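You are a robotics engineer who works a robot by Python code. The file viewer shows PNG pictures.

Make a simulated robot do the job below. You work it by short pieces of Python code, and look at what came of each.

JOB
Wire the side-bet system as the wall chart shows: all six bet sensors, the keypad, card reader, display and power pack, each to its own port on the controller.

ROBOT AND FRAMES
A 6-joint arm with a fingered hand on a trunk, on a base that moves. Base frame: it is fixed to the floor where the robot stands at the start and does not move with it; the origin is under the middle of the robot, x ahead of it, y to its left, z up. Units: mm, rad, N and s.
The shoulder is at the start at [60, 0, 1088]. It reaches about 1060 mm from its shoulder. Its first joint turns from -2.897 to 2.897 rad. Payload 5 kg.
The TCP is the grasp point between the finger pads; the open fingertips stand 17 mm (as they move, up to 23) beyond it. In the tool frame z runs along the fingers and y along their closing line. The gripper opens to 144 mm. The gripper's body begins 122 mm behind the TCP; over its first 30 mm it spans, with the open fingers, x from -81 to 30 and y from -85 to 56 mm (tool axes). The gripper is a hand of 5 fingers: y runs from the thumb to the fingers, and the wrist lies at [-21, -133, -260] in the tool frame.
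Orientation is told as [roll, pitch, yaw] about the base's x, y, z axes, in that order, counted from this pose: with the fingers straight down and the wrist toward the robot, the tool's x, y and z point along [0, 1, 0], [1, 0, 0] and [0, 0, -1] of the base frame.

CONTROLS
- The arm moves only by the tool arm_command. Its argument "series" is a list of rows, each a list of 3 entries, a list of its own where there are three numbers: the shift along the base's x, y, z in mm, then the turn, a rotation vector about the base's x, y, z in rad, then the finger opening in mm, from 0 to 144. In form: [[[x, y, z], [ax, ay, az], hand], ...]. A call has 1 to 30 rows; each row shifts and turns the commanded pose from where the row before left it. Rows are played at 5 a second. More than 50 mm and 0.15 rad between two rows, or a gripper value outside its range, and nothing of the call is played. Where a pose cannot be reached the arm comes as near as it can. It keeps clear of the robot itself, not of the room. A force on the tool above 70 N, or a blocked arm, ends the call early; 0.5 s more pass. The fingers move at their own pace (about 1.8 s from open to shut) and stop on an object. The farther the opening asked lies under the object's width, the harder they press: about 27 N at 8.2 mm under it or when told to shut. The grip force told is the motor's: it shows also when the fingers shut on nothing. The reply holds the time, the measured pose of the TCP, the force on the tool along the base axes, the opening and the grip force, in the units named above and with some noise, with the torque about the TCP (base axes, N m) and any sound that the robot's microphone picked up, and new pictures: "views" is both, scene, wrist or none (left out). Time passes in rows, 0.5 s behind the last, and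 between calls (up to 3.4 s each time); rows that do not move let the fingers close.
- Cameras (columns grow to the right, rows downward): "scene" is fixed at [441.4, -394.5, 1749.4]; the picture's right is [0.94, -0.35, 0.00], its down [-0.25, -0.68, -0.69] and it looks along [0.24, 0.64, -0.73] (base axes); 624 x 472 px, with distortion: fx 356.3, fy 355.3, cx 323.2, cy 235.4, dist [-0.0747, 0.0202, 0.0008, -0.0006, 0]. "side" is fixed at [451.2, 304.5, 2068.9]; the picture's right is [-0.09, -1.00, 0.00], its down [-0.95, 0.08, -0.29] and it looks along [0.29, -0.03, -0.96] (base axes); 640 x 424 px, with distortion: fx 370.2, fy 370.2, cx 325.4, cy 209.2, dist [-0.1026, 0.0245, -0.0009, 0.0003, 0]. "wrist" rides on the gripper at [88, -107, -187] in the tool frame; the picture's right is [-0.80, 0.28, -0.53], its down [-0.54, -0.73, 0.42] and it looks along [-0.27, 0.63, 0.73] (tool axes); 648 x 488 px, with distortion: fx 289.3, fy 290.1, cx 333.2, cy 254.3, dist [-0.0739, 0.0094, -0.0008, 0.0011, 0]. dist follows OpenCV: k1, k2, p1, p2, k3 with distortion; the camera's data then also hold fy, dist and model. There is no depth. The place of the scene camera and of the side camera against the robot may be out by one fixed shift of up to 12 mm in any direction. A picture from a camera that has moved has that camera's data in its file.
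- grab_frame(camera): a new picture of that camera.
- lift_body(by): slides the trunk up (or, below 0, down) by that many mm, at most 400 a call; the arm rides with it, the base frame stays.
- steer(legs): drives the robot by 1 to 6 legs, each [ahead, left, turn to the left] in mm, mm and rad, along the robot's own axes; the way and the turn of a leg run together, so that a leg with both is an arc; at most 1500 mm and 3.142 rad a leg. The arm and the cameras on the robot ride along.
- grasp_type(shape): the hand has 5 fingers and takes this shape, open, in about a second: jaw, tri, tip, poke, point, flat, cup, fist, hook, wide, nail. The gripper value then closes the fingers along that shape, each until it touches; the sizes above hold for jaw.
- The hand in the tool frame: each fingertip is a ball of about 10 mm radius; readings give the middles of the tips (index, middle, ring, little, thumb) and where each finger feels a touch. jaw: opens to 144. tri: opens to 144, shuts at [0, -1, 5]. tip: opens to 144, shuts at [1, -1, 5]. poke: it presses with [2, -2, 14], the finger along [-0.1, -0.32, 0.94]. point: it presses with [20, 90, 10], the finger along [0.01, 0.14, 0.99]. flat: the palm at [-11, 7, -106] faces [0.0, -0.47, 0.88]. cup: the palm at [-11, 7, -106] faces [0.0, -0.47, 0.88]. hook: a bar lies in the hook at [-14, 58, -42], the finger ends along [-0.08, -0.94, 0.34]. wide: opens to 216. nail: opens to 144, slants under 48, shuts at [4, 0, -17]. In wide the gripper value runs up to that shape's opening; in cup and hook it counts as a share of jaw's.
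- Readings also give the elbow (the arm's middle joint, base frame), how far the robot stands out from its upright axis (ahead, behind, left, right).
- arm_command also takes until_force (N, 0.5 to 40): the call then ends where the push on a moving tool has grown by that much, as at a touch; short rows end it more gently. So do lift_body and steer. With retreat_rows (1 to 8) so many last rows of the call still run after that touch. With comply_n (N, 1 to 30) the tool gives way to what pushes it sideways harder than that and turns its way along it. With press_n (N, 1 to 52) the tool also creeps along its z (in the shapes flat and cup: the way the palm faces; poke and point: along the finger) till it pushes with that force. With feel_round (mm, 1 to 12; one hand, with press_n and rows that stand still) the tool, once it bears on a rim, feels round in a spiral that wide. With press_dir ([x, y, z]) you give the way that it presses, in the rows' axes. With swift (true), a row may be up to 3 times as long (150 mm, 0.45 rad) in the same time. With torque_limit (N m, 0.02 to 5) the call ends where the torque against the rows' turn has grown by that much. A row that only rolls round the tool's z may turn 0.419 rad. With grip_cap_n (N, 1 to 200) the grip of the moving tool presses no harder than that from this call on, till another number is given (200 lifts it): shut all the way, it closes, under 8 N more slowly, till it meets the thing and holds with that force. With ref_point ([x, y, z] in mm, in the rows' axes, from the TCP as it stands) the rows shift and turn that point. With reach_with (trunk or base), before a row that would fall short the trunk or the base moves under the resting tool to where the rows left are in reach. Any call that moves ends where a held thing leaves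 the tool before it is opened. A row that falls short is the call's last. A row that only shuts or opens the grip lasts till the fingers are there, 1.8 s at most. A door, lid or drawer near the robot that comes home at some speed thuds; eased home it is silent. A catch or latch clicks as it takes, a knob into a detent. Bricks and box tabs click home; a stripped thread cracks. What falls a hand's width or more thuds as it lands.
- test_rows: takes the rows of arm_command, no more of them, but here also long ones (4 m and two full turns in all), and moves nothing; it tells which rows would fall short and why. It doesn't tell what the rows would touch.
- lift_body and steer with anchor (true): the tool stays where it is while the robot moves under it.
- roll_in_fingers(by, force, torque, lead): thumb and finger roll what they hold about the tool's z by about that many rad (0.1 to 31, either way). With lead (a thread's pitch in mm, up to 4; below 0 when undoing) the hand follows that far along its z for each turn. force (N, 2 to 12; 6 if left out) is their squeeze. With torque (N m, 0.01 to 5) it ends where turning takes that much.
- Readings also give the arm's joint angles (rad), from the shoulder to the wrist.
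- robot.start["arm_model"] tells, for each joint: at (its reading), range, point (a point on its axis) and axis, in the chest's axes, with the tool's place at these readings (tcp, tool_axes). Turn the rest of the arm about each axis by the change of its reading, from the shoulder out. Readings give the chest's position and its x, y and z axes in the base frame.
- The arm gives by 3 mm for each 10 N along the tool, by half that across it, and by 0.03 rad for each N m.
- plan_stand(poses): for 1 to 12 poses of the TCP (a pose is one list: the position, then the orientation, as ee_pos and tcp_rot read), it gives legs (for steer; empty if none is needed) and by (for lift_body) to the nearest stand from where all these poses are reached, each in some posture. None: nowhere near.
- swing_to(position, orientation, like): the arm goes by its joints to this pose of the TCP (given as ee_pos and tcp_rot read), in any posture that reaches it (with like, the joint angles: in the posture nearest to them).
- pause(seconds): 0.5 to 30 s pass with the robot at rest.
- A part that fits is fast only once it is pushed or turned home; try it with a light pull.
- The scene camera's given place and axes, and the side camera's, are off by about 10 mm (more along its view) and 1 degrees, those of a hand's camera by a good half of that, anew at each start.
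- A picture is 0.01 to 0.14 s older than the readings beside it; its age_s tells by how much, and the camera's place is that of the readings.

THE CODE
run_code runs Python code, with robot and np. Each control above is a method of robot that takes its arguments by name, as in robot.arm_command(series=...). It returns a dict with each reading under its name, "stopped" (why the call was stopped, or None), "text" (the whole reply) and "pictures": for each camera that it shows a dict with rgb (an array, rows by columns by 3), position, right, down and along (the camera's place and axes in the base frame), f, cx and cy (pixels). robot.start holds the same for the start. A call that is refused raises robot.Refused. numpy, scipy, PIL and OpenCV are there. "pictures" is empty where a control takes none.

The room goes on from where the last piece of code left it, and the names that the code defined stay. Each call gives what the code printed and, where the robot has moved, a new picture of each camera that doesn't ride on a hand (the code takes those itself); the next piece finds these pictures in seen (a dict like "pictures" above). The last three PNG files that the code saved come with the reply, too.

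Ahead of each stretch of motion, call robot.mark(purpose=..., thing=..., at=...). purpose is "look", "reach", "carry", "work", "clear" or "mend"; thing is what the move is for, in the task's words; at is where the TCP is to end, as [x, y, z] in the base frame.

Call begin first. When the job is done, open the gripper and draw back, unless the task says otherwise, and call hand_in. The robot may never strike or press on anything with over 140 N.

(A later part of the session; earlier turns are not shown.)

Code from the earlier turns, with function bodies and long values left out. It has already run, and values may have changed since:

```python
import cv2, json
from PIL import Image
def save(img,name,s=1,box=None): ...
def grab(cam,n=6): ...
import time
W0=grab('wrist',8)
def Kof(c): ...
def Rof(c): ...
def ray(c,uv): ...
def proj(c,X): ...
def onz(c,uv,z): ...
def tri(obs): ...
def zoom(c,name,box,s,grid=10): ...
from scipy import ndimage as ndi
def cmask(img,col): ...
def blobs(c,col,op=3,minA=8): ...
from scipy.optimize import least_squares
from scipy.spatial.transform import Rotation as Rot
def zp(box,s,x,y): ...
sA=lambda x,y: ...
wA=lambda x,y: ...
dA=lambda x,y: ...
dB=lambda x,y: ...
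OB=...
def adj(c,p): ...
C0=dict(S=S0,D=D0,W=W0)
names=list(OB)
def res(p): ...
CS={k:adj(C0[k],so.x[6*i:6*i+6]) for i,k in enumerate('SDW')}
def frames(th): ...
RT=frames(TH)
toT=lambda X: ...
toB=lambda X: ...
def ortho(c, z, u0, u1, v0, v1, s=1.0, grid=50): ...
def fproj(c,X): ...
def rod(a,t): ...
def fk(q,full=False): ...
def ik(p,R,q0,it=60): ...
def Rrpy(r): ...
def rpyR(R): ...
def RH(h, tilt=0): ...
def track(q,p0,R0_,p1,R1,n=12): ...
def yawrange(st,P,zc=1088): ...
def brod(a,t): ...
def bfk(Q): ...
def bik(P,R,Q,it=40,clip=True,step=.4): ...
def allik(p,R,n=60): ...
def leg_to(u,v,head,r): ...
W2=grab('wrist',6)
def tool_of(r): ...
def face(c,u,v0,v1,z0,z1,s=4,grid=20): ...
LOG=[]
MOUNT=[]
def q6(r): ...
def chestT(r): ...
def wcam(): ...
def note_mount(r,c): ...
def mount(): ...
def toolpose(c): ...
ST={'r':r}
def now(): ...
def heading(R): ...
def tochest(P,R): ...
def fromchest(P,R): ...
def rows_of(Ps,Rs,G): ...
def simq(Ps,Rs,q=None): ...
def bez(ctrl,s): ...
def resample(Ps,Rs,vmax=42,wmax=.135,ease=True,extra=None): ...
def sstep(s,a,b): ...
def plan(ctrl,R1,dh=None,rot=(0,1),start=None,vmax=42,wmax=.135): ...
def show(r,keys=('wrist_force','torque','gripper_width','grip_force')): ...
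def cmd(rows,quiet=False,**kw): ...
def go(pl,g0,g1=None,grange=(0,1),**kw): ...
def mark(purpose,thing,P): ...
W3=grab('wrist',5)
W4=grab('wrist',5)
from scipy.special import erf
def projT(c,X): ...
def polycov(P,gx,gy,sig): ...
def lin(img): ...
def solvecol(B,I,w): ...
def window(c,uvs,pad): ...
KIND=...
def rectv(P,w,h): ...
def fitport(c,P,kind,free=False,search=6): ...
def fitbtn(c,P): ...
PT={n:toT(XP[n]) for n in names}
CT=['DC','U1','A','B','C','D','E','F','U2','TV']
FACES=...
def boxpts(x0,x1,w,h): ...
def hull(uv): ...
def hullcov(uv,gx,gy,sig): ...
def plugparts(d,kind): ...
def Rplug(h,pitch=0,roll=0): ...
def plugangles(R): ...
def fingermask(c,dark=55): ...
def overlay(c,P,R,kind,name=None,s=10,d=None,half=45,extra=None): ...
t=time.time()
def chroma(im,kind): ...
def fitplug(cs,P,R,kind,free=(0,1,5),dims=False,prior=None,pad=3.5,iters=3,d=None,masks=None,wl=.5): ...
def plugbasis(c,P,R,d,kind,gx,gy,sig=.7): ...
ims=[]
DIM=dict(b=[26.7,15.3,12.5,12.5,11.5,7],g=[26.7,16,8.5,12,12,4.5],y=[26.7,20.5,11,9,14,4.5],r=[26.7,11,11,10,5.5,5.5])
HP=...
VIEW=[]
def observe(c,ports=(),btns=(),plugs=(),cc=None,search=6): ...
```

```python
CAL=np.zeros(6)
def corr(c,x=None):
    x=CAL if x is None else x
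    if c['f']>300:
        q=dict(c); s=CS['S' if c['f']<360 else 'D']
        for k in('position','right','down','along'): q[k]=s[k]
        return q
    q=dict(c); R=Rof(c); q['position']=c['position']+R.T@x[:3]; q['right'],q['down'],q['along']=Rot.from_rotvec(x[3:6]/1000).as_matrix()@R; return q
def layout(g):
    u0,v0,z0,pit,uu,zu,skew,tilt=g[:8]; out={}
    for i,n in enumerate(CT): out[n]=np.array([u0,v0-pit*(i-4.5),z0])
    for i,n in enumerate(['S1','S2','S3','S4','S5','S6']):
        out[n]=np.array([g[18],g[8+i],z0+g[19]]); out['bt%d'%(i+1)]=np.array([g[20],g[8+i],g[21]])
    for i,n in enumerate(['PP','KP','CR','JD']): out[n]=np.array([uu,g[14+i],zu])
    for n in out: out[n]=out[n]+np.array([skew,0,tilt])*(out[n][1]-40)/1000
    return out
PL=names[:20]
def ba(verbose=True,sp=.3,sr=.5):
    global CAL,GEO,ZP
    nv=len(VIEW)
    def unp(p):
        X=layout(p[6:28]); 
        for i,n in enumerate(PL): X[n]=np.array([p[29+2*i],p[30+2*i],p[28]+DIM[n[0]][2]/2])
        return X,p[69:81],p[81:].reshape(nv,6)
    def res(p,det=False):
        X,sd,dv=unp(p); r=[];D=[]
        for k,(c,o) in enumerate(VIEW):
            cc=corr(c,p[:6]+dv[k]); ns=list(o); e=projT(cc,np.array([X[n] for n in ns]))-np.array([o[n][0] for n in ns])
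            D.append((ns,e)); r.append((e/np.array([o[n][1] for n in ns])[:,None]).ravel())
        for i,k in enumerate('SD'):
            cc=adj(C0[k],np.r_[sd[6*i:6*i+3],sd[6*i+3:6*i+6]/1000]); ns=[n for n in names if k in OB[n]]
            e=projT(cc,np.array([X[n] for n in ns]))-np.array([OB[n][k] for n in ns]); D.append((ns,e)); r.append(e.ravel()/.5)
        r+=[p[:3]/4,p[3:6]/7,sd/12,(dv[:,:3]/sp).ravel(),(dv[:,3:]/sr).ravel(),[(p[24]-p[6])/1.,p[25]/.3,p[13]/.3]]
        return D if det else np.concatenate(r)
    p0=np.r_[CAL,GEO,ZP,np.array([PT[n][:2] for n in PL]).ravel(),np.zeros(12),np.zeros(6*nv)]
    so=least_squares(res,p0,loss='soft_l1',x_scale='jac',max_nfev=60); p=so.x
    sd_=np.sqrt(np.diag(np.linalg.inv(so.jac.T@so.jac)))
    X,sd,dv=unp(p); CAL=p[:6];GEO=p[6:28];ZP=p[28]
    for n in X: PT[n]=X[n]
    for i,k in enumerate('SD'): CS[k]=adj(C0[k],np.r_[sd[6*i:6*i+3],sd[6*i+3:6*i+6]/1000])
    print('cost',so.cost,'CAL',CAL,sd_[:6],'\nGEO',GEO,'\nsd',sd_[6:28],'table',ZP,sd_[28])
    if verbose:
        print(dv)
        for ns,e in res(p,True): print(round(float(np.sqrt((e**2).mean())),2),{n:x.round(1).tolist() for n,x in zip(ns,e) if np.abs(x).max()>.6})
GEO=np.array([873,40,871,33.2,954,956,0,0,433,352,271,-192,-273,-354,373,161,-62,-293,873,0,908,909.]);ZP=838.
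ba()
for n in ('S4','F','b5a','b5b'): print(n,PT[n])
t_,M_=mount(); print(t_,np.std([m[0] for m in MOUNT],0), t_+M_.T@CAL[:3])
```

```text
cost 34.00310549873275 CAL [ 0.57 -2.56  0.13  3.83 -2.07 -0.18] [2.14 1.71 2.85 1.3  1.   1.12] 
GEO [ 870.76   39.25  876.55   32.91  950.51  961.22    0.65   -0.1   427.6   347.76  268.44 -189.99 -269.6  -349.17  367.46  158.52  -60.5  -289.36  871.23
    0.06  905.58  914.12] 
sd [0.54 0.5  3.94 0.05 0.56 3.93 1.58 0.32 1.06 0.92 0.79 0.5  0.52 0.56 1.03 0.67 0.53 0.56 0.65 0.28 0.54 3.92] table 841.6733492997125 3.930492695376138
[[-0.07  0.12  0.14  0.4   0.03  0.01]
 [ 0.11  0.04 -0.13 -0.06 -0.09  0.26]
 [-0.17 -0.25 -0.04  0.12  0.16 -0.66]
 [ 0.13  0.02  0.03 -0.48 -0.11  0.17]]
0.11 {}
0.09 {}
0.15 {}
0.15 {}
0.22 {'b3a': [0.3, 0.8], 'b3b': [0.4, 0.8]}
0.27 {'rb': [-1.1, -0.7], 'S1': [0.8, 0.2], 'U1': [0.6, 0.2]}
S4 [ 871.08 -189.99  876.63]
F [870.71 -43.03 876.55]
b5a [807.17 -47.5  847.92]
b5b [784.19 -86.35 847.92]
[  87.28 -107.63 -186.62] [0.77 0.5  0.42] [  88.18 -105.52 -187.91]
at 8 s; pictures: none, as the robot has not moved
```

```python
def toolplane(c,p,R,x,y0,y1,z0,z1,s=8,tips=None):
    ys=np.arange(y0,y1,1/s); zs=np.arange(z0,z1,1/s); Z,Y=np.meshgrid(zs,ys,indexing='ij')
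    X=p+np.stack([np.full_like(Z,x),Y,Z],-1)@R.T; uv=projT(c,X).astype(np.float32)
    im=cv2.remap(c['rgb'],uv[...,0],uv[...,1],cv2.INTER_CUBIC); im=(255*(im/255.)**.6).astype(np.uint8)
    for z in np.arange(np.ceil(z0/10)*10,z1,10): cv2.putText(im,'-%d'%z if 0 else '%d'%z,(2,int((z-z0)*s)+4),0,.4,(0,255,0),1)
    for y in np.arange(np.ceil(y0/10)*10,y1,10): cv2.putText(im,'%d'%y,(int((y-y0)*s)-8,12),0,.4,(0,255,0),1)
    for t in (tips or []): cv2.circle(im,(int((t[1]-y0)*s),int((t[2]-z0)*s)),3,(255,0,0),-1)
    return im
p,R=now(); tips=ST['r']['fingertips']
c=corr(W4); im=cv2.resize(c['rgb'][230:410,270:430],None,fx=6,fy=6,interpolation=cv2.INTER_CUBIC); im=(255*(im/255.)**.55).astype(np.uint8)
for t in (tips[0],tips[4],tips[1]):
    X=p+R@np.array(t); uv=projT(c,X); dist=np.linalg.norm(toB(X)-c['position']); print(uv,dist)
    cv2.circle(im,tuple(((uv-[270,230]+.5)*6).astype(int)),int(10/dist*289.3*6),(0,255,0),1)
Image.fromarray(im).save('a.png')
S2=corr(grab('scene',8)); x=S2['rgb'].copy(); S2g=dict(S2,rgb=(255*(x/255.)**.6).astype(np.uint8)); zoom(S2g,'b.png',(315,230,405,310),12)
print(projT(S2,p+np.array([tips[0],tips[4]])@R.T))
D2=corr(grab('side',8)); zoom(D2,'c.png',(290,170,400,260),10)
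```

```text
[348.19 284.36] 230.3347173693291
[333.71 339.03] 205.66914718578855
[406.16 306.28] 186.02264355409298
[[362.62 278.35]
 [355.86 265.96]]
at 8 s; pictures: a.png, b.png, c.png
```

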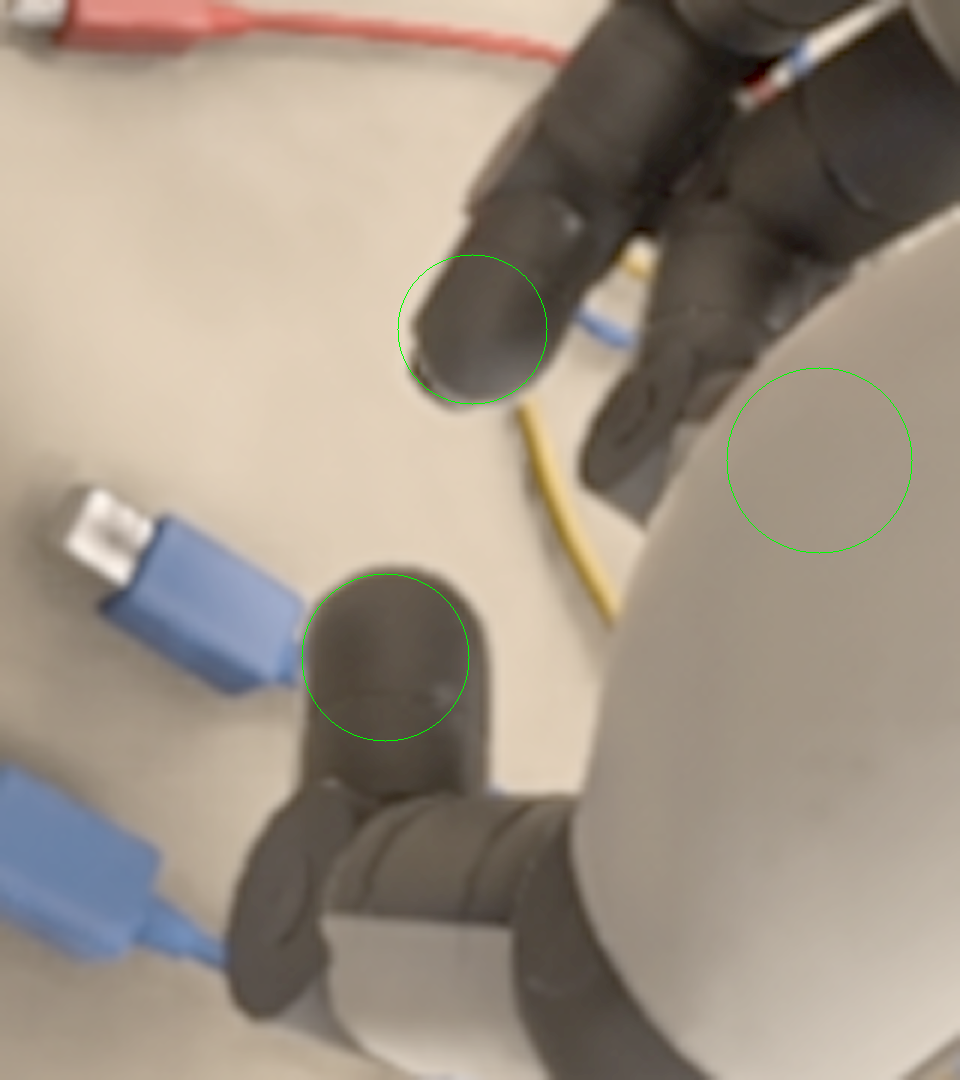

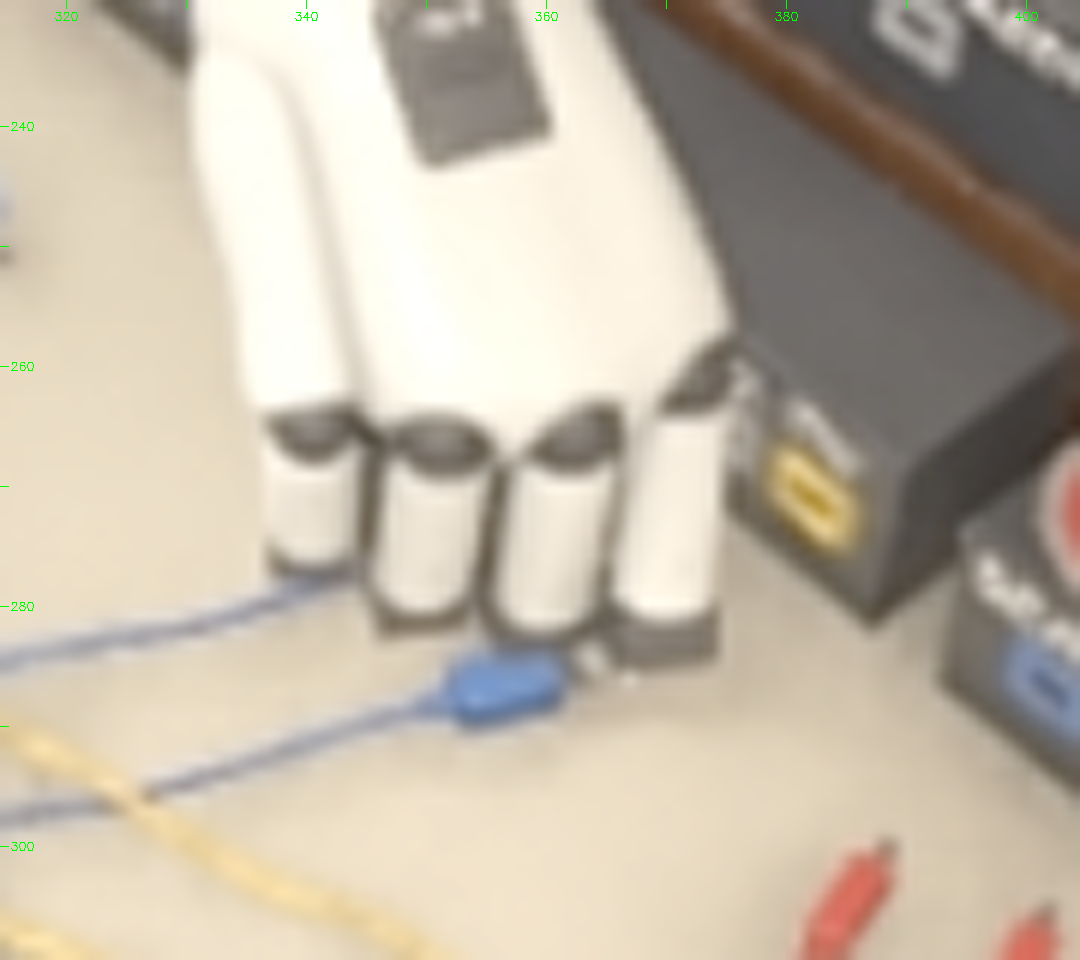

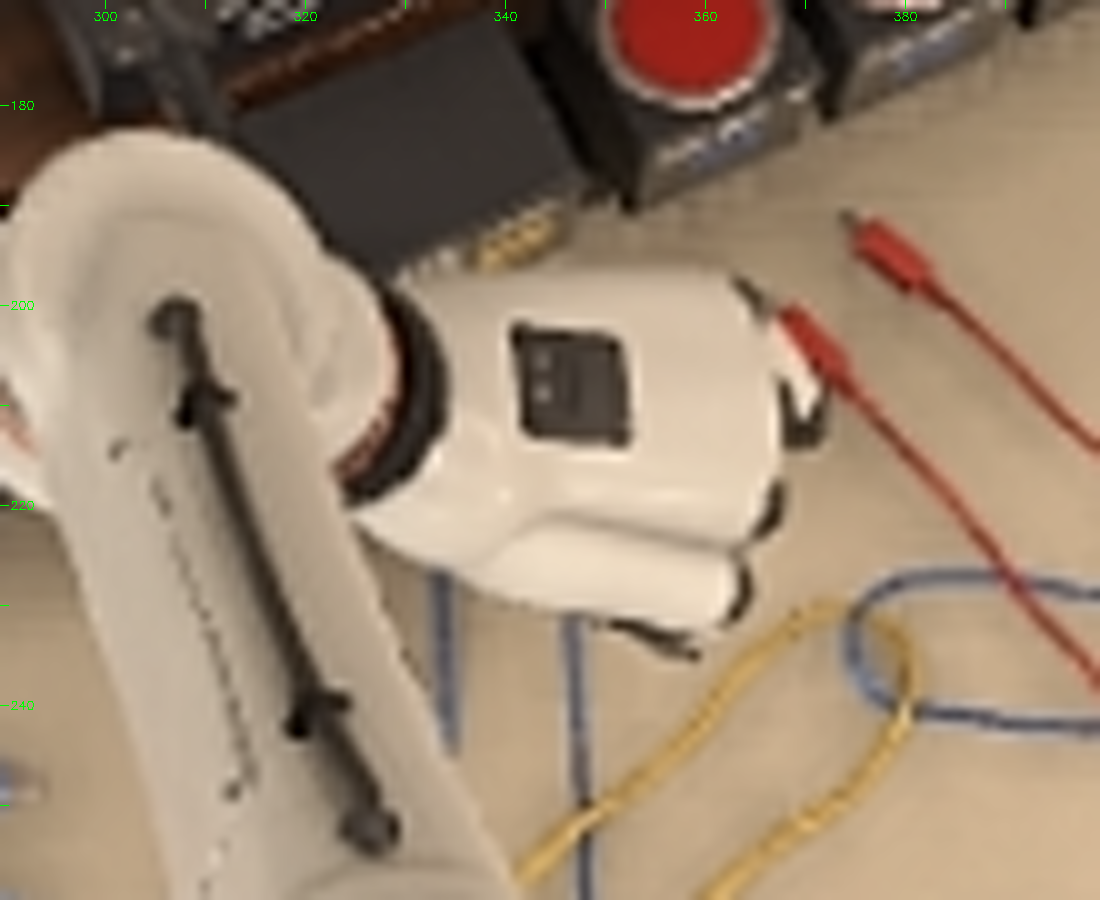

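```python
TILT=20
mark('reach','plug of the blue lead for seat 4',[780,-85,856])
r=robot.grasp_type(shape='tip'); ST['r']=r; print(r['fingertips'])
h=-23; fw=np.array([np.cos(np.radians(h)),np.sin(np.radians(h)),0]); Rg=RH(h,TILT)
Pg=PT['b5b']-4.5*fw; Pg[2]=ZP+9.5
tgt=Pg-Rg@np.array([.5,-.7,4])+[0,0,28]; print(tgt)
pl=plan([tgt],Rg,wmax=.06); print(len(pl[0]),simq(pl[0],pl[1])[0][-1])
r=go(pl,140,25,grange=(0,.5)); print(r['fingertips'])
W5=grab('wrist',5); zoom(W5,'a.png',(0,0,648,488),2,0); zoom(dict(W5,rgb=(255*(W5['rgb']/255.)**.6).astype(np.uint8)),'b.png',(230,220,430,400),6)
```

```text
[[-0.4, 79.4, 5.7], [-13.3, -4.7, -67.1], [-34.9, -9.7, -78.9], [-51.6, -12.0, -87.2], [0.9, -82.0, 2.8]]
[778.08 -84.52 882.76]
9 [ 0.11  0.36  2.07 -1.28  1.04  2.43]
t 11.9 stop None | tcp [778.74 -83.35 884.2 ] h -23.28 z-axis [18.2 -7.7] | [0.1, 0.7, 0.6] [-0.01, 0.0, 0.04] 32.9 2.5 q [ 0.11  0.36  2.07 -1.28  1.04  2.43]
    ["joints allow a turn about the tool's z of: [2.094, -1.222]"]
[[0.9, 22.2, 5.6], [-13.3, -4.7, -67.1], [-34.9, -9.7, -78.9], [-51.6, -12.0, -87.2], [0.2, -27.6, 3.9]]
at 12 s; pictures: scene, side, a.png, b.png
```

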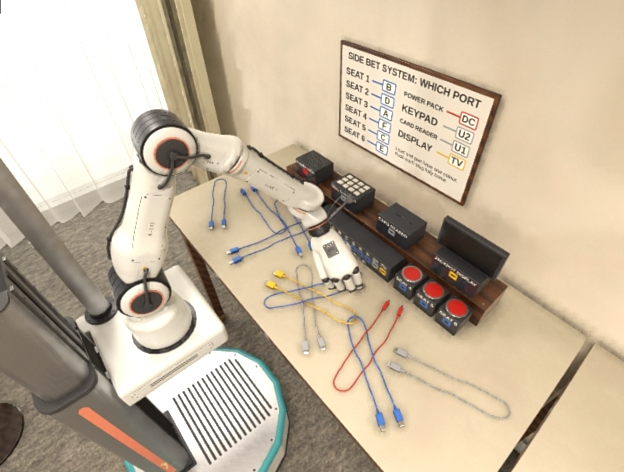

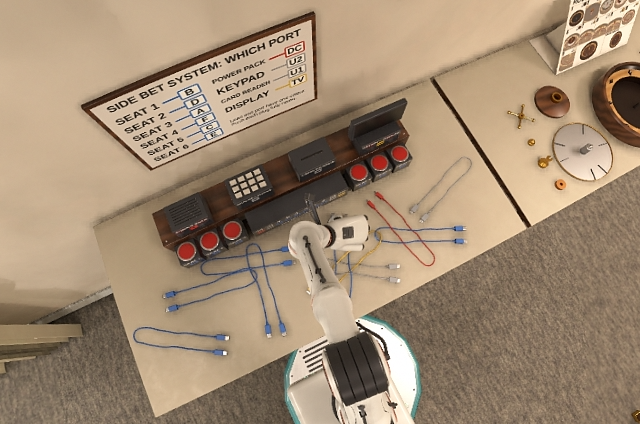

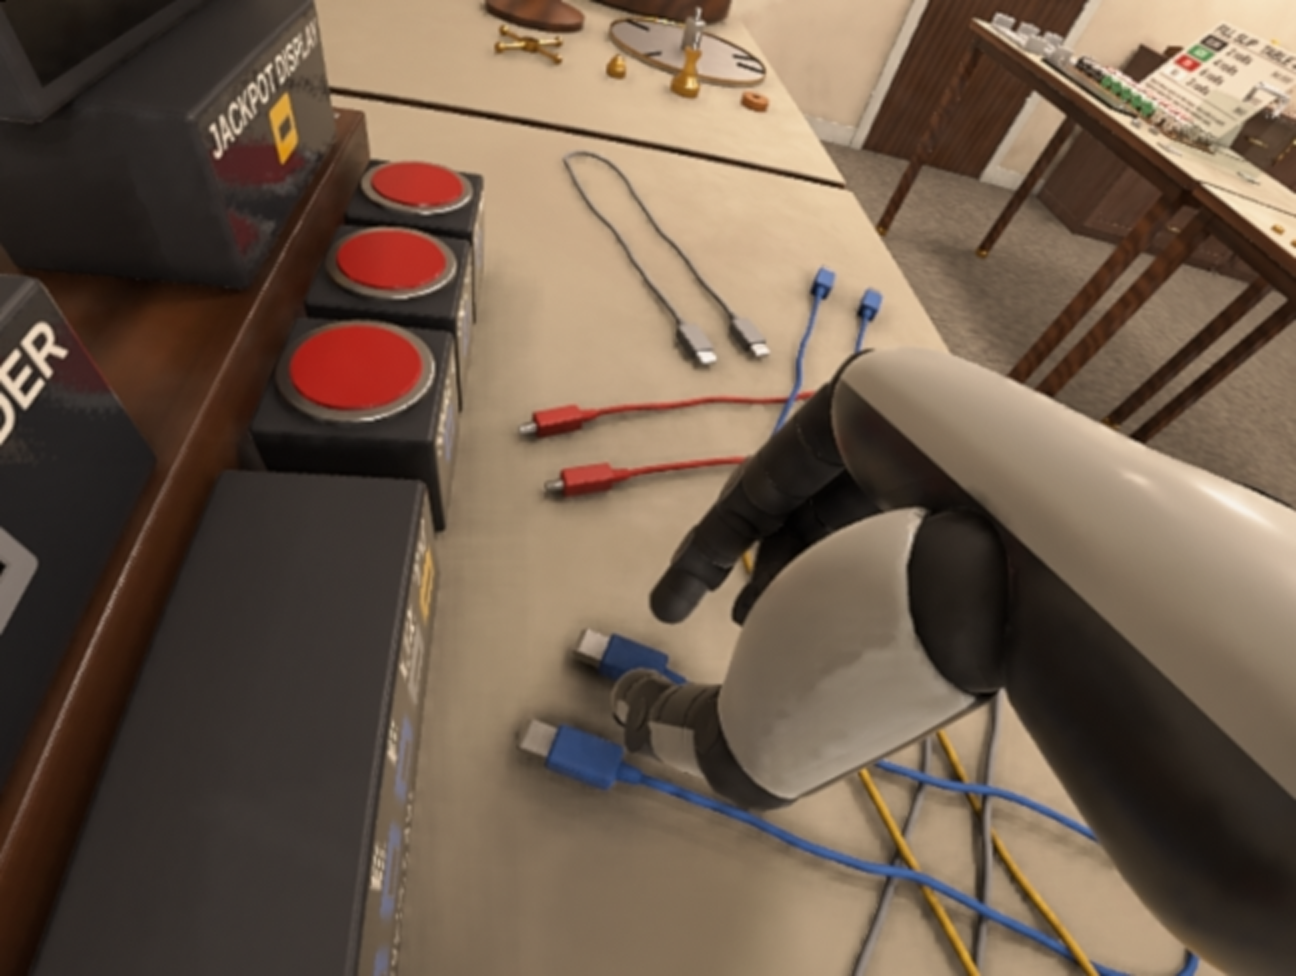

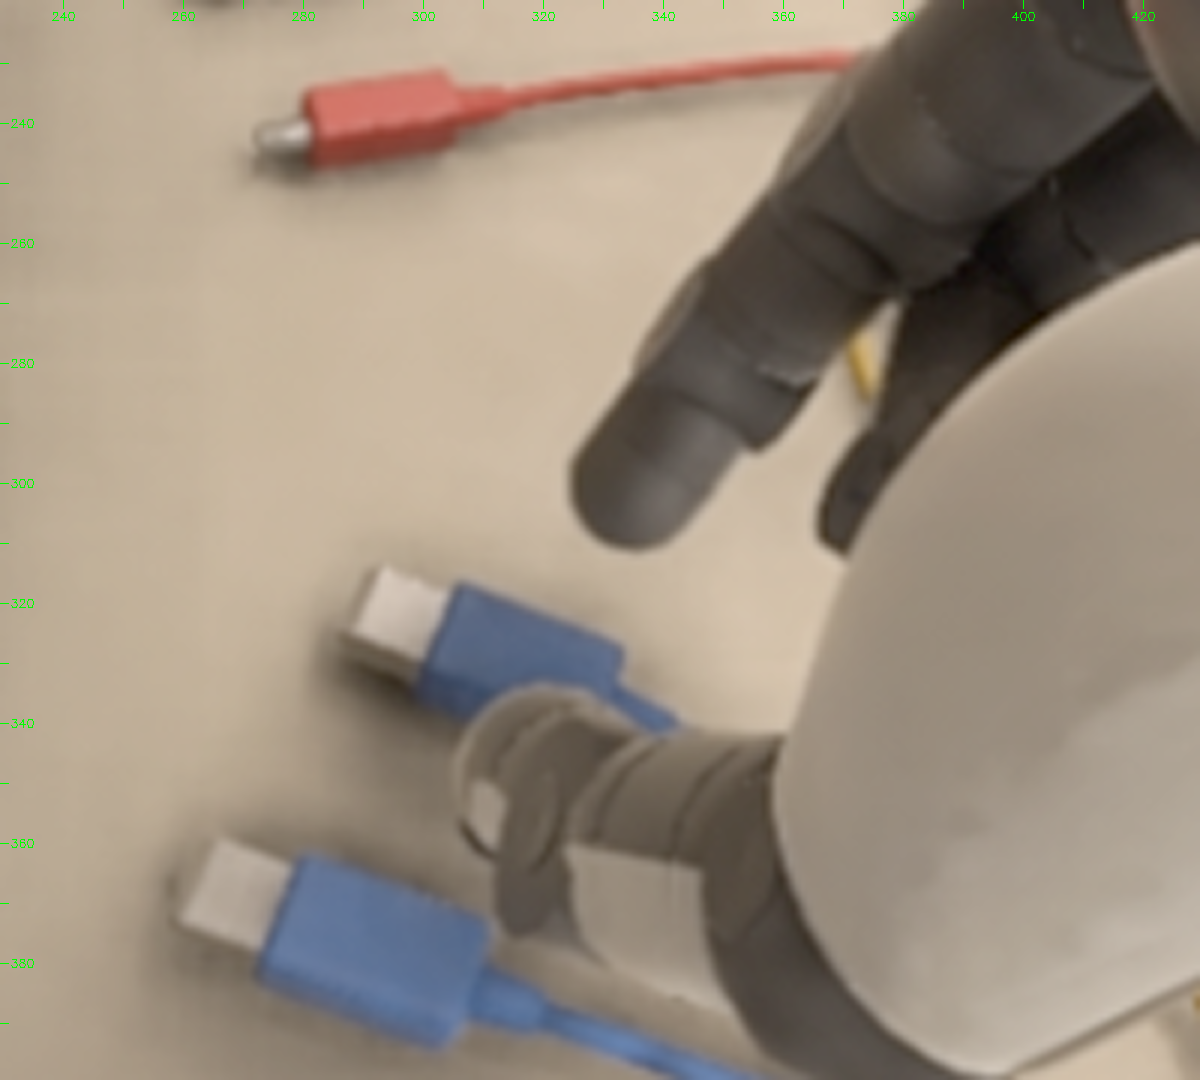

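```python
HP.update(b5a=-22.5,b5b=-23.2,ra=15,rb=22,b6a=-116,b6b=-119)
observe(W5,['JD'],['bt4','bt5','bt6'],['b5a','b5b','ra','rb','b6a','b6b'],cc=corr(W5))
ba()
for n in ('S4','F','b5a','b5b'): print(n,PT[n])
t_,M_=mount(); print(t_,np.std([m[0] for m in MOUNT],0), t_+M_.T@CAL[:3]); print(now())
```

```text
JD [0.  1.7 1. ] 0.16; bt4 [0.9 0.1 0. ] 25.4; bt5 [ 0.7 -0.1  0. ] 25.4; bt6 [ 0.5 -0.8  0. ] 25.1; b5a [1.  0.8 0. ] -23.6 0.69; b5b [0.6 0.6 0. ] -24.3 1.18; ra [0.7 0.3 0. ] 15.4 0.75; rb [0.9 0.3 0. ] 21.9 0.82; b6a [-0.2 -0.1  0. ] -115.7 1.17; b6b [-0.3  0.6  0. ] -119.1 1.25; 
cost 38.67858294762382 CAL [ 1.2  -3.26 -0.54  3.9  -1.84 -0.34] [0.78 0.72 1.18 1.12 0.93 1.12] 
GEO [ 870.96   39.27  877.82   32.9   950.65  962.47    1.11   -0.1   427.6   347.75  268.42 -189.9  -269.48 -349.16  367.4   158.47  -60.5  -289.24  871.42
    0.05  905.79  915.37] 
sd [0.52 0.47 1.44 0.05 0.53 1.42 1.49 0.31 1.   0.87 0.75 0.47 0.49 0.54 0.98 0.64 0.5  0.55 0.63 0.28 0.5  1.41] table 842.8699771879833 1.4226535508074971
[[-0.1   0.11  0.12  0.4   0.06 -0.05]
 [ 0.19  0.04 -0.1  -0.04 -0.2   0.14]
 [-0.2  -0.2  -0.15  0.12  0.15 -0.94]
 [ 0.05  0.19 -0.18 -0.3  -0.08  0.04]
 [ 0.06 -0.17  0.54 -0.12  0.06  0.41]]
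0.13 {}
0.09 {}
0.16 {}
0.16 {}
0.11 {}
0.22 {'b3a': [0.3, 0.8], 'b3b': [0.4, 0.8]}
0.28 {'rb': [-1.1, -0.7], 'S1': [0.8, 0.2], 'U1': [0.6, 0.2]}
S4 [ 871.17 -189.9   877.9 ]
F [870.87 -42.98 877.83]
b5a [807.47 -47.35 849.12]
b5b [784.4  -86.26 849.12]
[  87.34 -107.69 -186.94] [0.7  0.47 0.75] [  88.3  -105.32 -189.35]
(array([778.74, -83.35, 884.2 ]), array([[ 0.86, -0.39,  0.32],
       [-0.37, -0.92, -0.13],
       [ 0.34, -0.  , -0.94]]))
at 12 s; pictures: none, as the robot has not moved
```

```python
_mt=(np.array([87.6,-107.4,-186.9]),mount()[1].copy())
def mount(): return _mt
def line(p0,Ra,p1,Rb,fr):
    rv=Rot.from_matrix(Rb@Ra.T).as_rotvec(); fr=np.r_[0,fr]
    return np.array([p0+(p1-p0)*f for f in fr]),np.array([Rot.from_rotvec(rv*f).as_matrix()@Ra for f in fr]),fr
MID=np.array([.5,-1.2,4.7])
h=-23.4; fw=np.array([np.cos(np.radians(h)),np.sin(np.radians(h)),0]); Rg=RH(h,TILT)
Pg=PT['b5b']-4.5*fw; Pg[2]=ZP+9.5
tgt=Pg-Rg@MID; p,R=now()
Ps,Rs,_=line(p,R,tgt+[0,0,5],Rg,[.3,.6,.85,1]); Ps=np.vstack([Ps]+[tgt+[0,0,5-1.2*k] for k in range(1,9)]); Rs=np.concatenate([Rs,[Rg]*8])
r=cmd(rows_of(Ps,Rs,np.full(len(Ps),25)),until_force=2.5); print(tgt,r['text'])
W6=grab('wrist',4); zoom(dict(W6,rgb=(255*(W6['rgb']/255.)**.6).astype(np.uint8)),'b.png',(230,220,430,400),6)
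```

```text
t 14.3 stop stopped in row 9: the force on the tool changed by as much as was asked; the commanded pose now lies on the row's line, as far along as the tool got | tcp [776.61 -85.21 857.89] h -23.19 z-axis [18.09 -7.55] | [0.0, 0.4, -0.1] [-0.01, 0.0, 0.01] 24.9 0.0 q [ 0.11  0.41  2.07 -1.31  1.    2.5 ]
    ["joints allow a turn about the tool's z of: [2.094, -1.222]", "stopped in row 9: the force on the tool changed by as much as was asked; the commanded pose now lies on the row's line, as far along as the tool got"]
[777.88 -84.75 856.62] time: 14.3
ee_pos: [757.2, 198.7, 858.2]
tcp_rot: [0.349, 0.003, -1.608]
wrist_force: [0.0, 0.4, -0.1]
torque: [-0.01, 0.0, 0.01]
gripper_width: 24.9
grip_force: 0.0
shape: tip
fingertips: [[1.4, 21.5, 5.7], [-11.6, -4.8, -66.0], [-35.3, -9.6, -77.7], [-51.6, -12.0, -87.2], [0.1, -24.5, 3.6]]
joint angles: [0.113, 0.41, 0.0, 2.073, -1.306, 1.005, 2.498]
elbow: [379.6, 264.3, 1394.7]
joints allow a turn about the tool's z of: [2.094, -1.222]
trunk travel left (down, up): [-497.0, 93.0]
robot x, y, heading: [149.7, 198.1, 0.371]
stands out: [643.0, 319.0, 319.0, 319.0]
chest position: [152.9, 199.0, 1088.5]
chest axes: [[0.934, 0.3573, -0.001], [-0.3573, 0.934, -0.0001], [0.0009, 0.0005, 1.0]]
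stopped in row 9: the force on the tool changed by as much as was asked; the commanded pose now lies on the row's line, as far along as the tool got
at 14 s; pictures: scene, side, b.png
```

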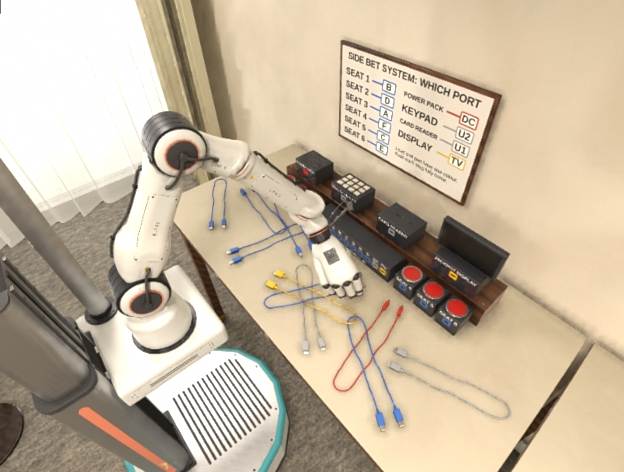

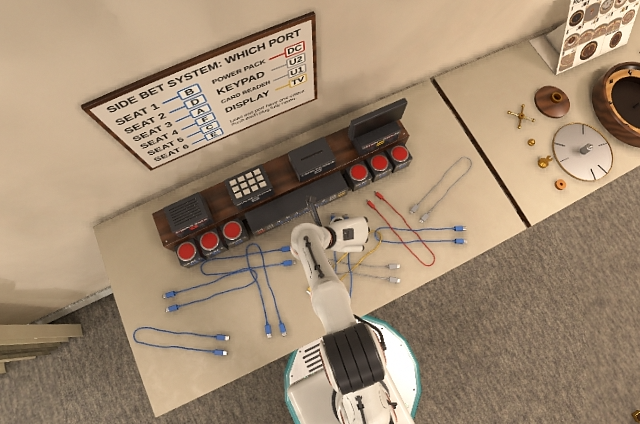

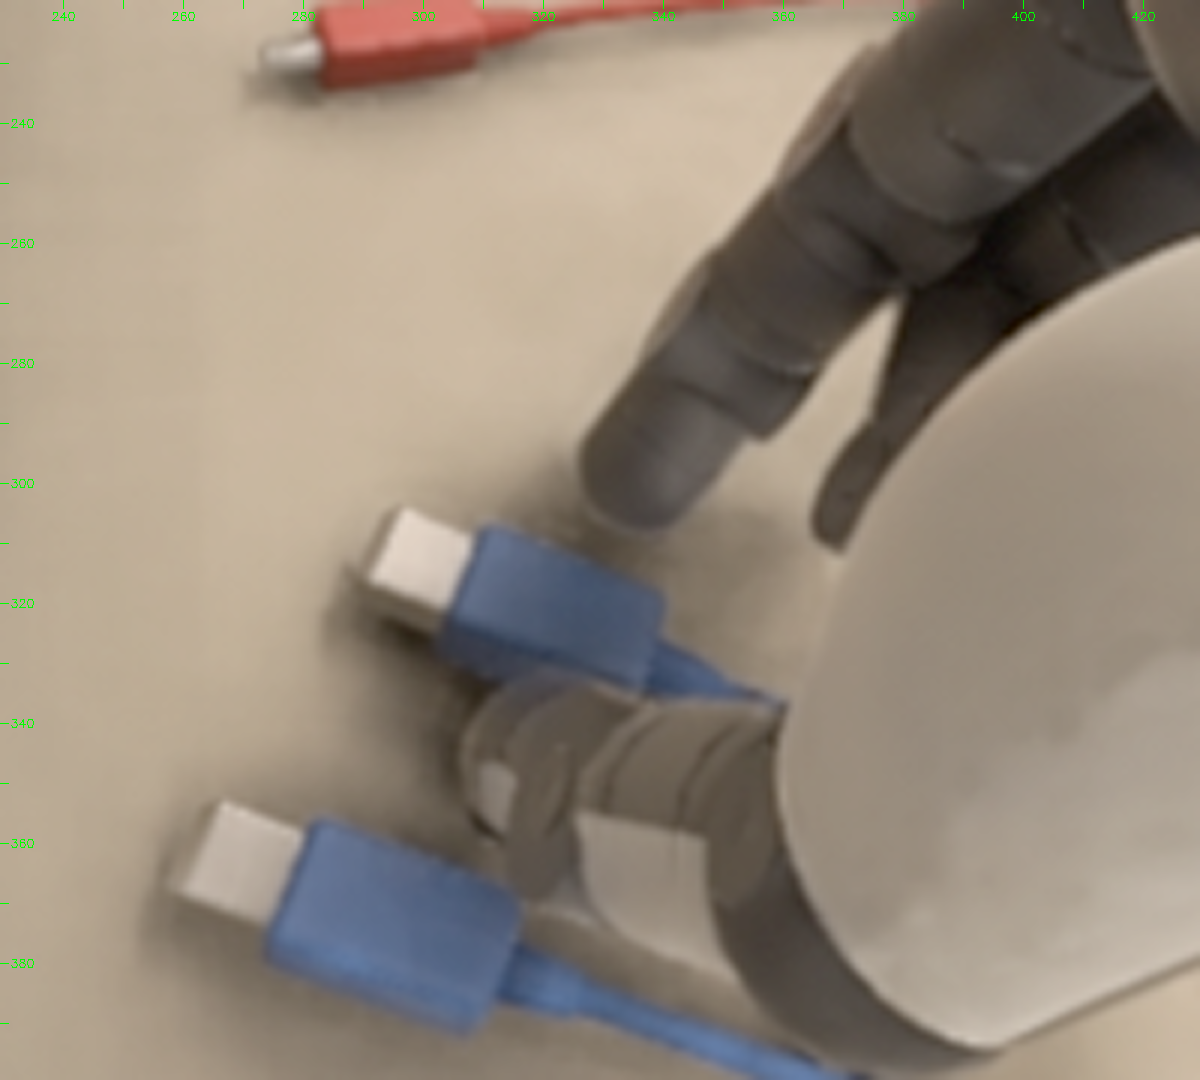

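```python
Z3=[0,0,0]
r=cmd([[Z3,Z3,25],[Z3,Z3,0],[Z3,Z3,0]],press_n=2,press_dir=[0,0,-1],grip_cap_n=15); print(r['text'])
W7=grab('wrist',4); zoom(dict(W7,rgb=(255*(W7['rgb']/255.)**.6).astype(np.uint8)),'a.png',(260,260,400,380),8)
```

```text
t 15.8 stop None | tcp [776.66 -85.32 857.23] h -23.18 z-axis [18.21 -7.58] | [0.5, 1.7, 0.8] [0.06, 0.01, 0.03] 12.5 6.9 q [ 0.11  0.41  2.08 -1.31  1.    2.5 ]
    ['mean force: [-0.03, 0.77, 1.78]', 'touch: [[0.8, 6.6, 4.8], -, -, -, [-0.3, -10.1, 6.1]]', "joints allow a turn about the tool's z of: [2.094, -1.222]"]
time: 15.8
ee_pos: [756.3, 197.8, 858.0]
tcp_rot: [0.349, 0.003, -1.608]
wrist_force: [0.5, 1.7, 0.8]
mean force: [-0.03, 0.77, 1.78]
torque: [0.06, 0.01, 0.03]
gripper_width: 12.5
grip_force: 6.9
shape: tip
fingertips: [[1.2, 14.6, 5.2], [-12.2, -5.2, -73.5], [-35.1, -10.2, -83.6], [-51.2, -10.8, -93.1], [1.2, -17.9, 4.2]]
touch: [[0.8, 6.6, 4.8], -, -, -, [-0.3, -10.1, 6.1]]
joint angles: [0.113, 0.41, 0.0, 2.075, -1.306, 1.004, 2.499]
elbow: [379.6, 264.3, 1394.7]
joints allow a turn about the tool's z of: [2.094, -1.222]
trunk travel left (down, up): [-497.0, 93.0]
robot x, y, heading: [149.7, 198.1, 0.371]
stands out: [642.0, 319.0, 319.0, 319.0]
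chest position: [152.9, 199.0, 1088.5]
chest axes: [[0.934, 0.3573, -0.0009], [-0.3573, 0.934, -0.0002], [0.0008, 0.0005, 1.0]]
at 16 s; pictures: scene, side, a.png
```

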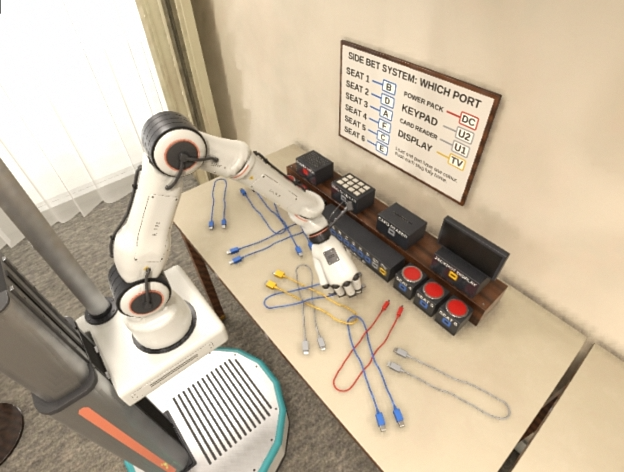

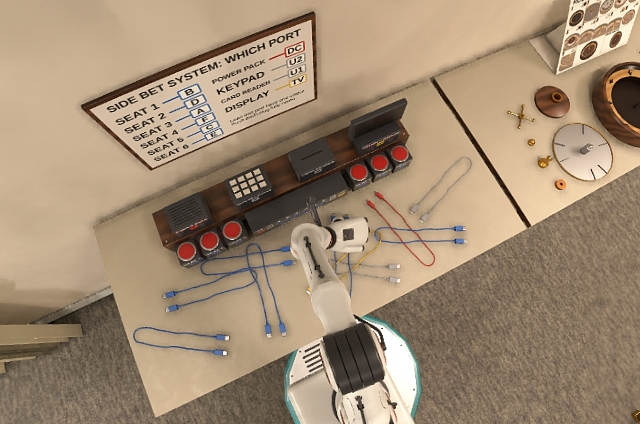

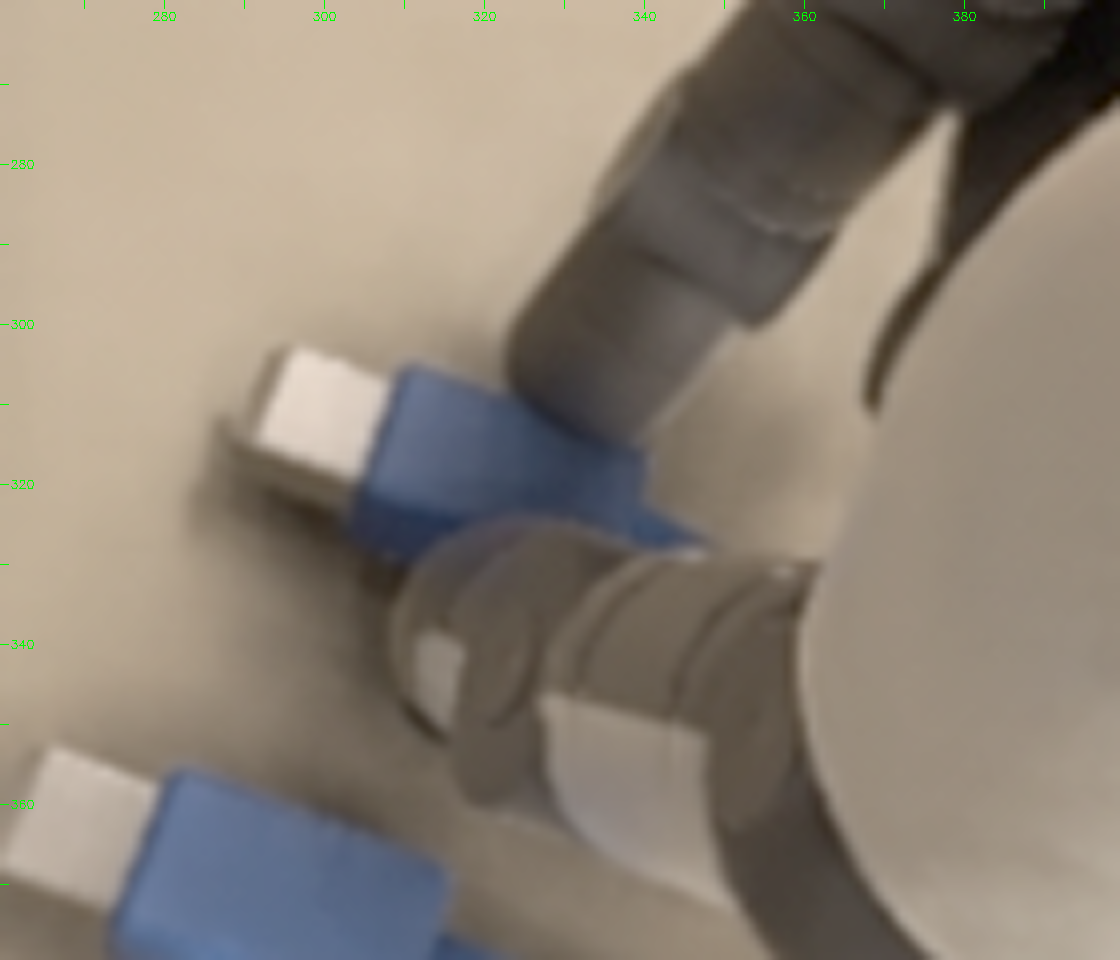

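```python
def capmask(c,tips,rt=12.0,ri=9.5,nail=False):
    p,R=toolpose(c.get('raw',c)); m=np.zeros(c['rgb'].shape[:2],np.uint8)
    for t,d,rad in((tips[0],(0.1,.32,-.94) if not nail else (.1,.8,-.6),ri),(tips[4],(0.05,-.42,-.9) if not nail else (.3,-.8,-.5),rt)):
        for k in np.arange(0,40,2.):
            X=p+R@(np.array(t)+k*np.array(d)); uv=projT(c,X); dist=np.linalg.norm(toB(X)-c['position'])
            cv2.circle(m,tuple(np.round(uv*8).astype(int)),int((rad/dist*289.3+1)*8),1,-1,shift=3)
    return m>0
def cw(c):
    q=corr(c); q['raw']=c; return q
def inhand(c,P,R):  # table -> tool
    p,Rt=toolpose(c.get('raw',c)); return Rt.T@(P-p),Rt.T@R
def outhand(c,Ph,Rh):
    p,Rt=toolpose(c.get('raw',c)); return p+Rt@Ph,Rt@Rh
def showfit(c,P,R,kind,m=None,name='a.png',s=10,half=40,extra=None):
    c2=c
    if m is not None:
        e=m&~ndi.binary_erosion(m); im=c['rgb'].copy(); im[e]=(im[e]*.6+np.array([100,0,0])).astype(np.uint8); c2=dict(c,rgb=im)
    return overlay(c2,P,R,kind,name,s=s,half=half,extra=extra)
c=cw(W6); m=capmask(c,LOG[-2][2]['fingertips']); P,R,d,e=fitplug(c,PT['b5b'],Rplug(-23.4),'b',masks=[m],iters=2); print(P,plugangles(R),e); i1=showfit(c,P,R,'b',m,None,7)
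c=cw(W7); m=capmask(c,ST['r']['fingertips']); P,R,d,e=fitplug(c,P,R,'b',masks=[m],iters=2); print(P,plugangles(R),e); i2=showfit(c,P,R,'b',m,None,7)
Ph,Rh=inhand(c,P,R); print('in hand',Ph)
P2,R2,d,e=fitplug(c,P,R,'b',masks=[m],iters=2,free=range(6),prior=[3,1,1,3,3,3]); print(P2,plugangles(R2),e)
mark('carry','blue plug to the seat 4 sensor',PT['S4']-[20,0,0])
p,Rt=now()
r=cmd(rows_of(*line(p,Rt,p+[0,0,22],Rt,[.15,.55,1])[:2],[0]*4)); print(r['fingertips'])
W8=grab('wrist',4); c=cw(W8); m=capmask(c,r['fingertips']); P,R=outhand(c,Ph,Rh)
P2,R2,d,e=fitplug(c,P,R,'b',masks=[m],iters=2,free=range(6),prior=[3,1,1,3,5,5]); print(P,P2,plugangles(R2),e); i3=showfit(c,P2,R2,'b',m,None,7)
Image.fromarray(np.hstack([i1,i2,i3])).save('a.png')
```

```text
[783.11 -85.12 849.12] [-24.69  -0.     0.  ] 1.4067937928409564
[782.95 -87.07 849.12] [-22.15  -0.     0.  ] 1.7077892393207939
in hand [ 3.28 -0.83  9.84]
[781.26 -90.39 843.86] [-29.   -16.34 -13.23] 1.5980594717517247
t 17.6 stop None | tcp [776.96 -87.77 879.25] h -23.23 z-axis [18.15 -7.65] | [-0.5, 0.8, 0.1] [0.02, 0.0, 0.03] 10.9 6.9 q [ 0.12  0.37  2.07 -1.28  1.03  2.44]
    ['touch: [[0.6, 6.7, 6.2], -, -, -, [0.2, -8.8, 3.7]]', "joints allow a turn about the tool's z of: [2.094, -1.222]"]
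[[0.9, 14.0, 5.4], [-11.5, -3.0, -83.9], [-35.8, -6.2, -93.3], [-52.2, -7.8, -100.8], [-0.2, -18.3, 4.6]]
[783.23 -89.54 871.14] [781.88 -91.87 865.21] [-27.85 -14.89  -1.37] 1.6529606949241091
at 18 s; pictures: scene, side, a.png
```

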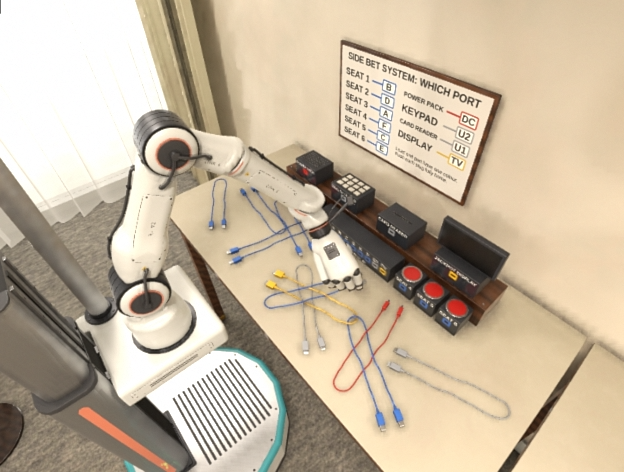

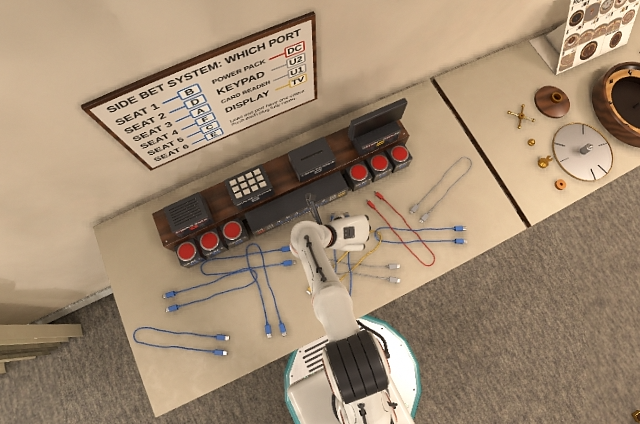

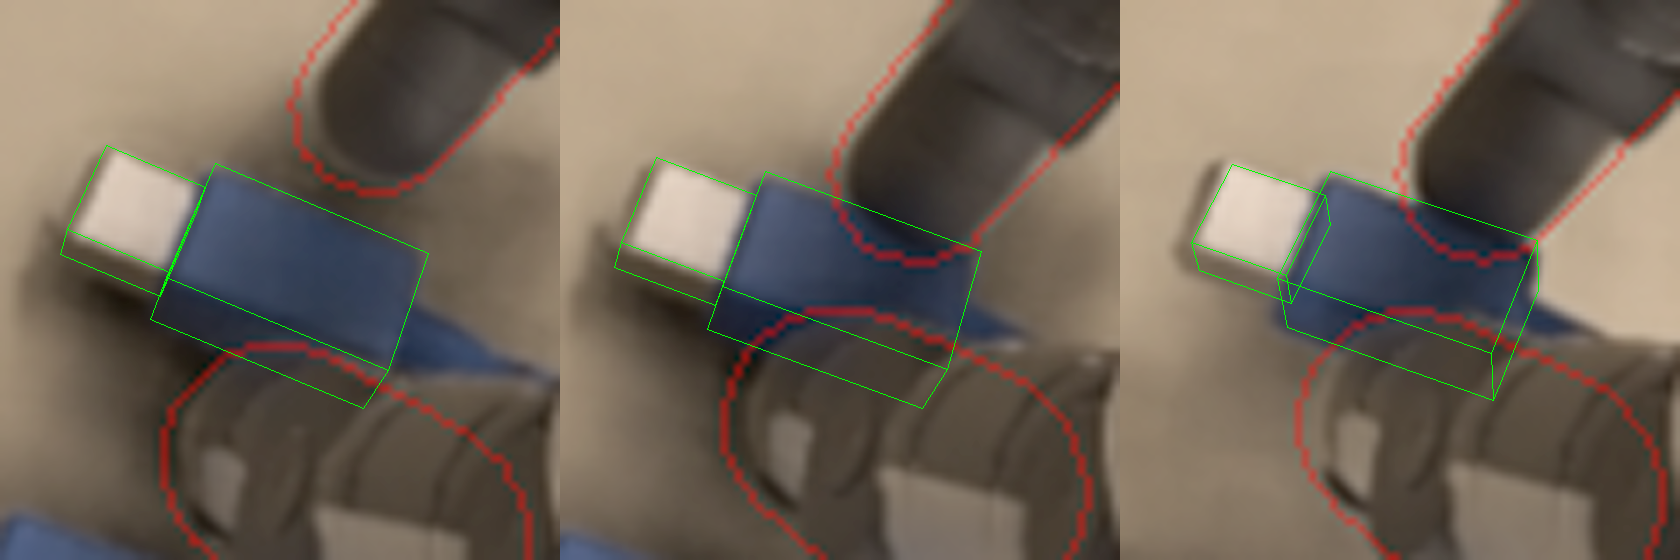

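```python
g=lambda c,box,s=14:(255*(cv2.resize(c['rgb'][box[1]:box[3],box[0]:box[2]],None,fx=s,fy=s,interpolation=cv2.INTER_CUBIC)/255.)**.6).astype(np.uint8)
box=(282,295,352,340)
a,b=g(W7,box),g(W8,box)
Image.fromarray(np.vstack([a,b])).save('a.png')
ims=[]
for W in (W4,W5,W6,W8):
    c=cw(W); m=fingermask(c)
    if W is not W4: m=capmask(c,[[1,18,5],0,0,0,[0,-22,4]],rt=15)
    P,R,d,e=fitplug(c,PT['b5a'],Rplug(-23),'b',masks=[m],iters=2)
    P,R,d,e=fitplug(c,P,R,'b',dims=3,iters=1,masks=[m],wl=.25); print(P,plugangles(R),d,e); ims.append(overlay(c,P,R,'b',s=9,d=d,half=38))
Image.fromarray(np.vstack([np.hstack(ims[:2]),np.hstack(ims[2:])])).save('b.png')
```

```text
[807.32 -47.6  849.12] [-22.61  -0.     0.  ] [26.82 15.54 11.53 12.5  11.5   7.  ] 0.7138575978217063
[807.5  -46.91 849.12] [-23.57  -0.     0.  ] [27.34 16.   10.02 12.5  11.5   7.  ] 0.6864997726207277
[806.12 -46.11 849.12] [-23.22  -0.     0.  ] [27.2  16.51  7.97 12.5  11.5   7.  ] 0.9476899860656391
[806.4  -48.18 849.12] [-23.44  -0.     0.  ] [27.33 15.92 10.14 12.5  11.5   7.  ] 0.6782862057536222
at 18 s; pictures: a.png, b.png
```

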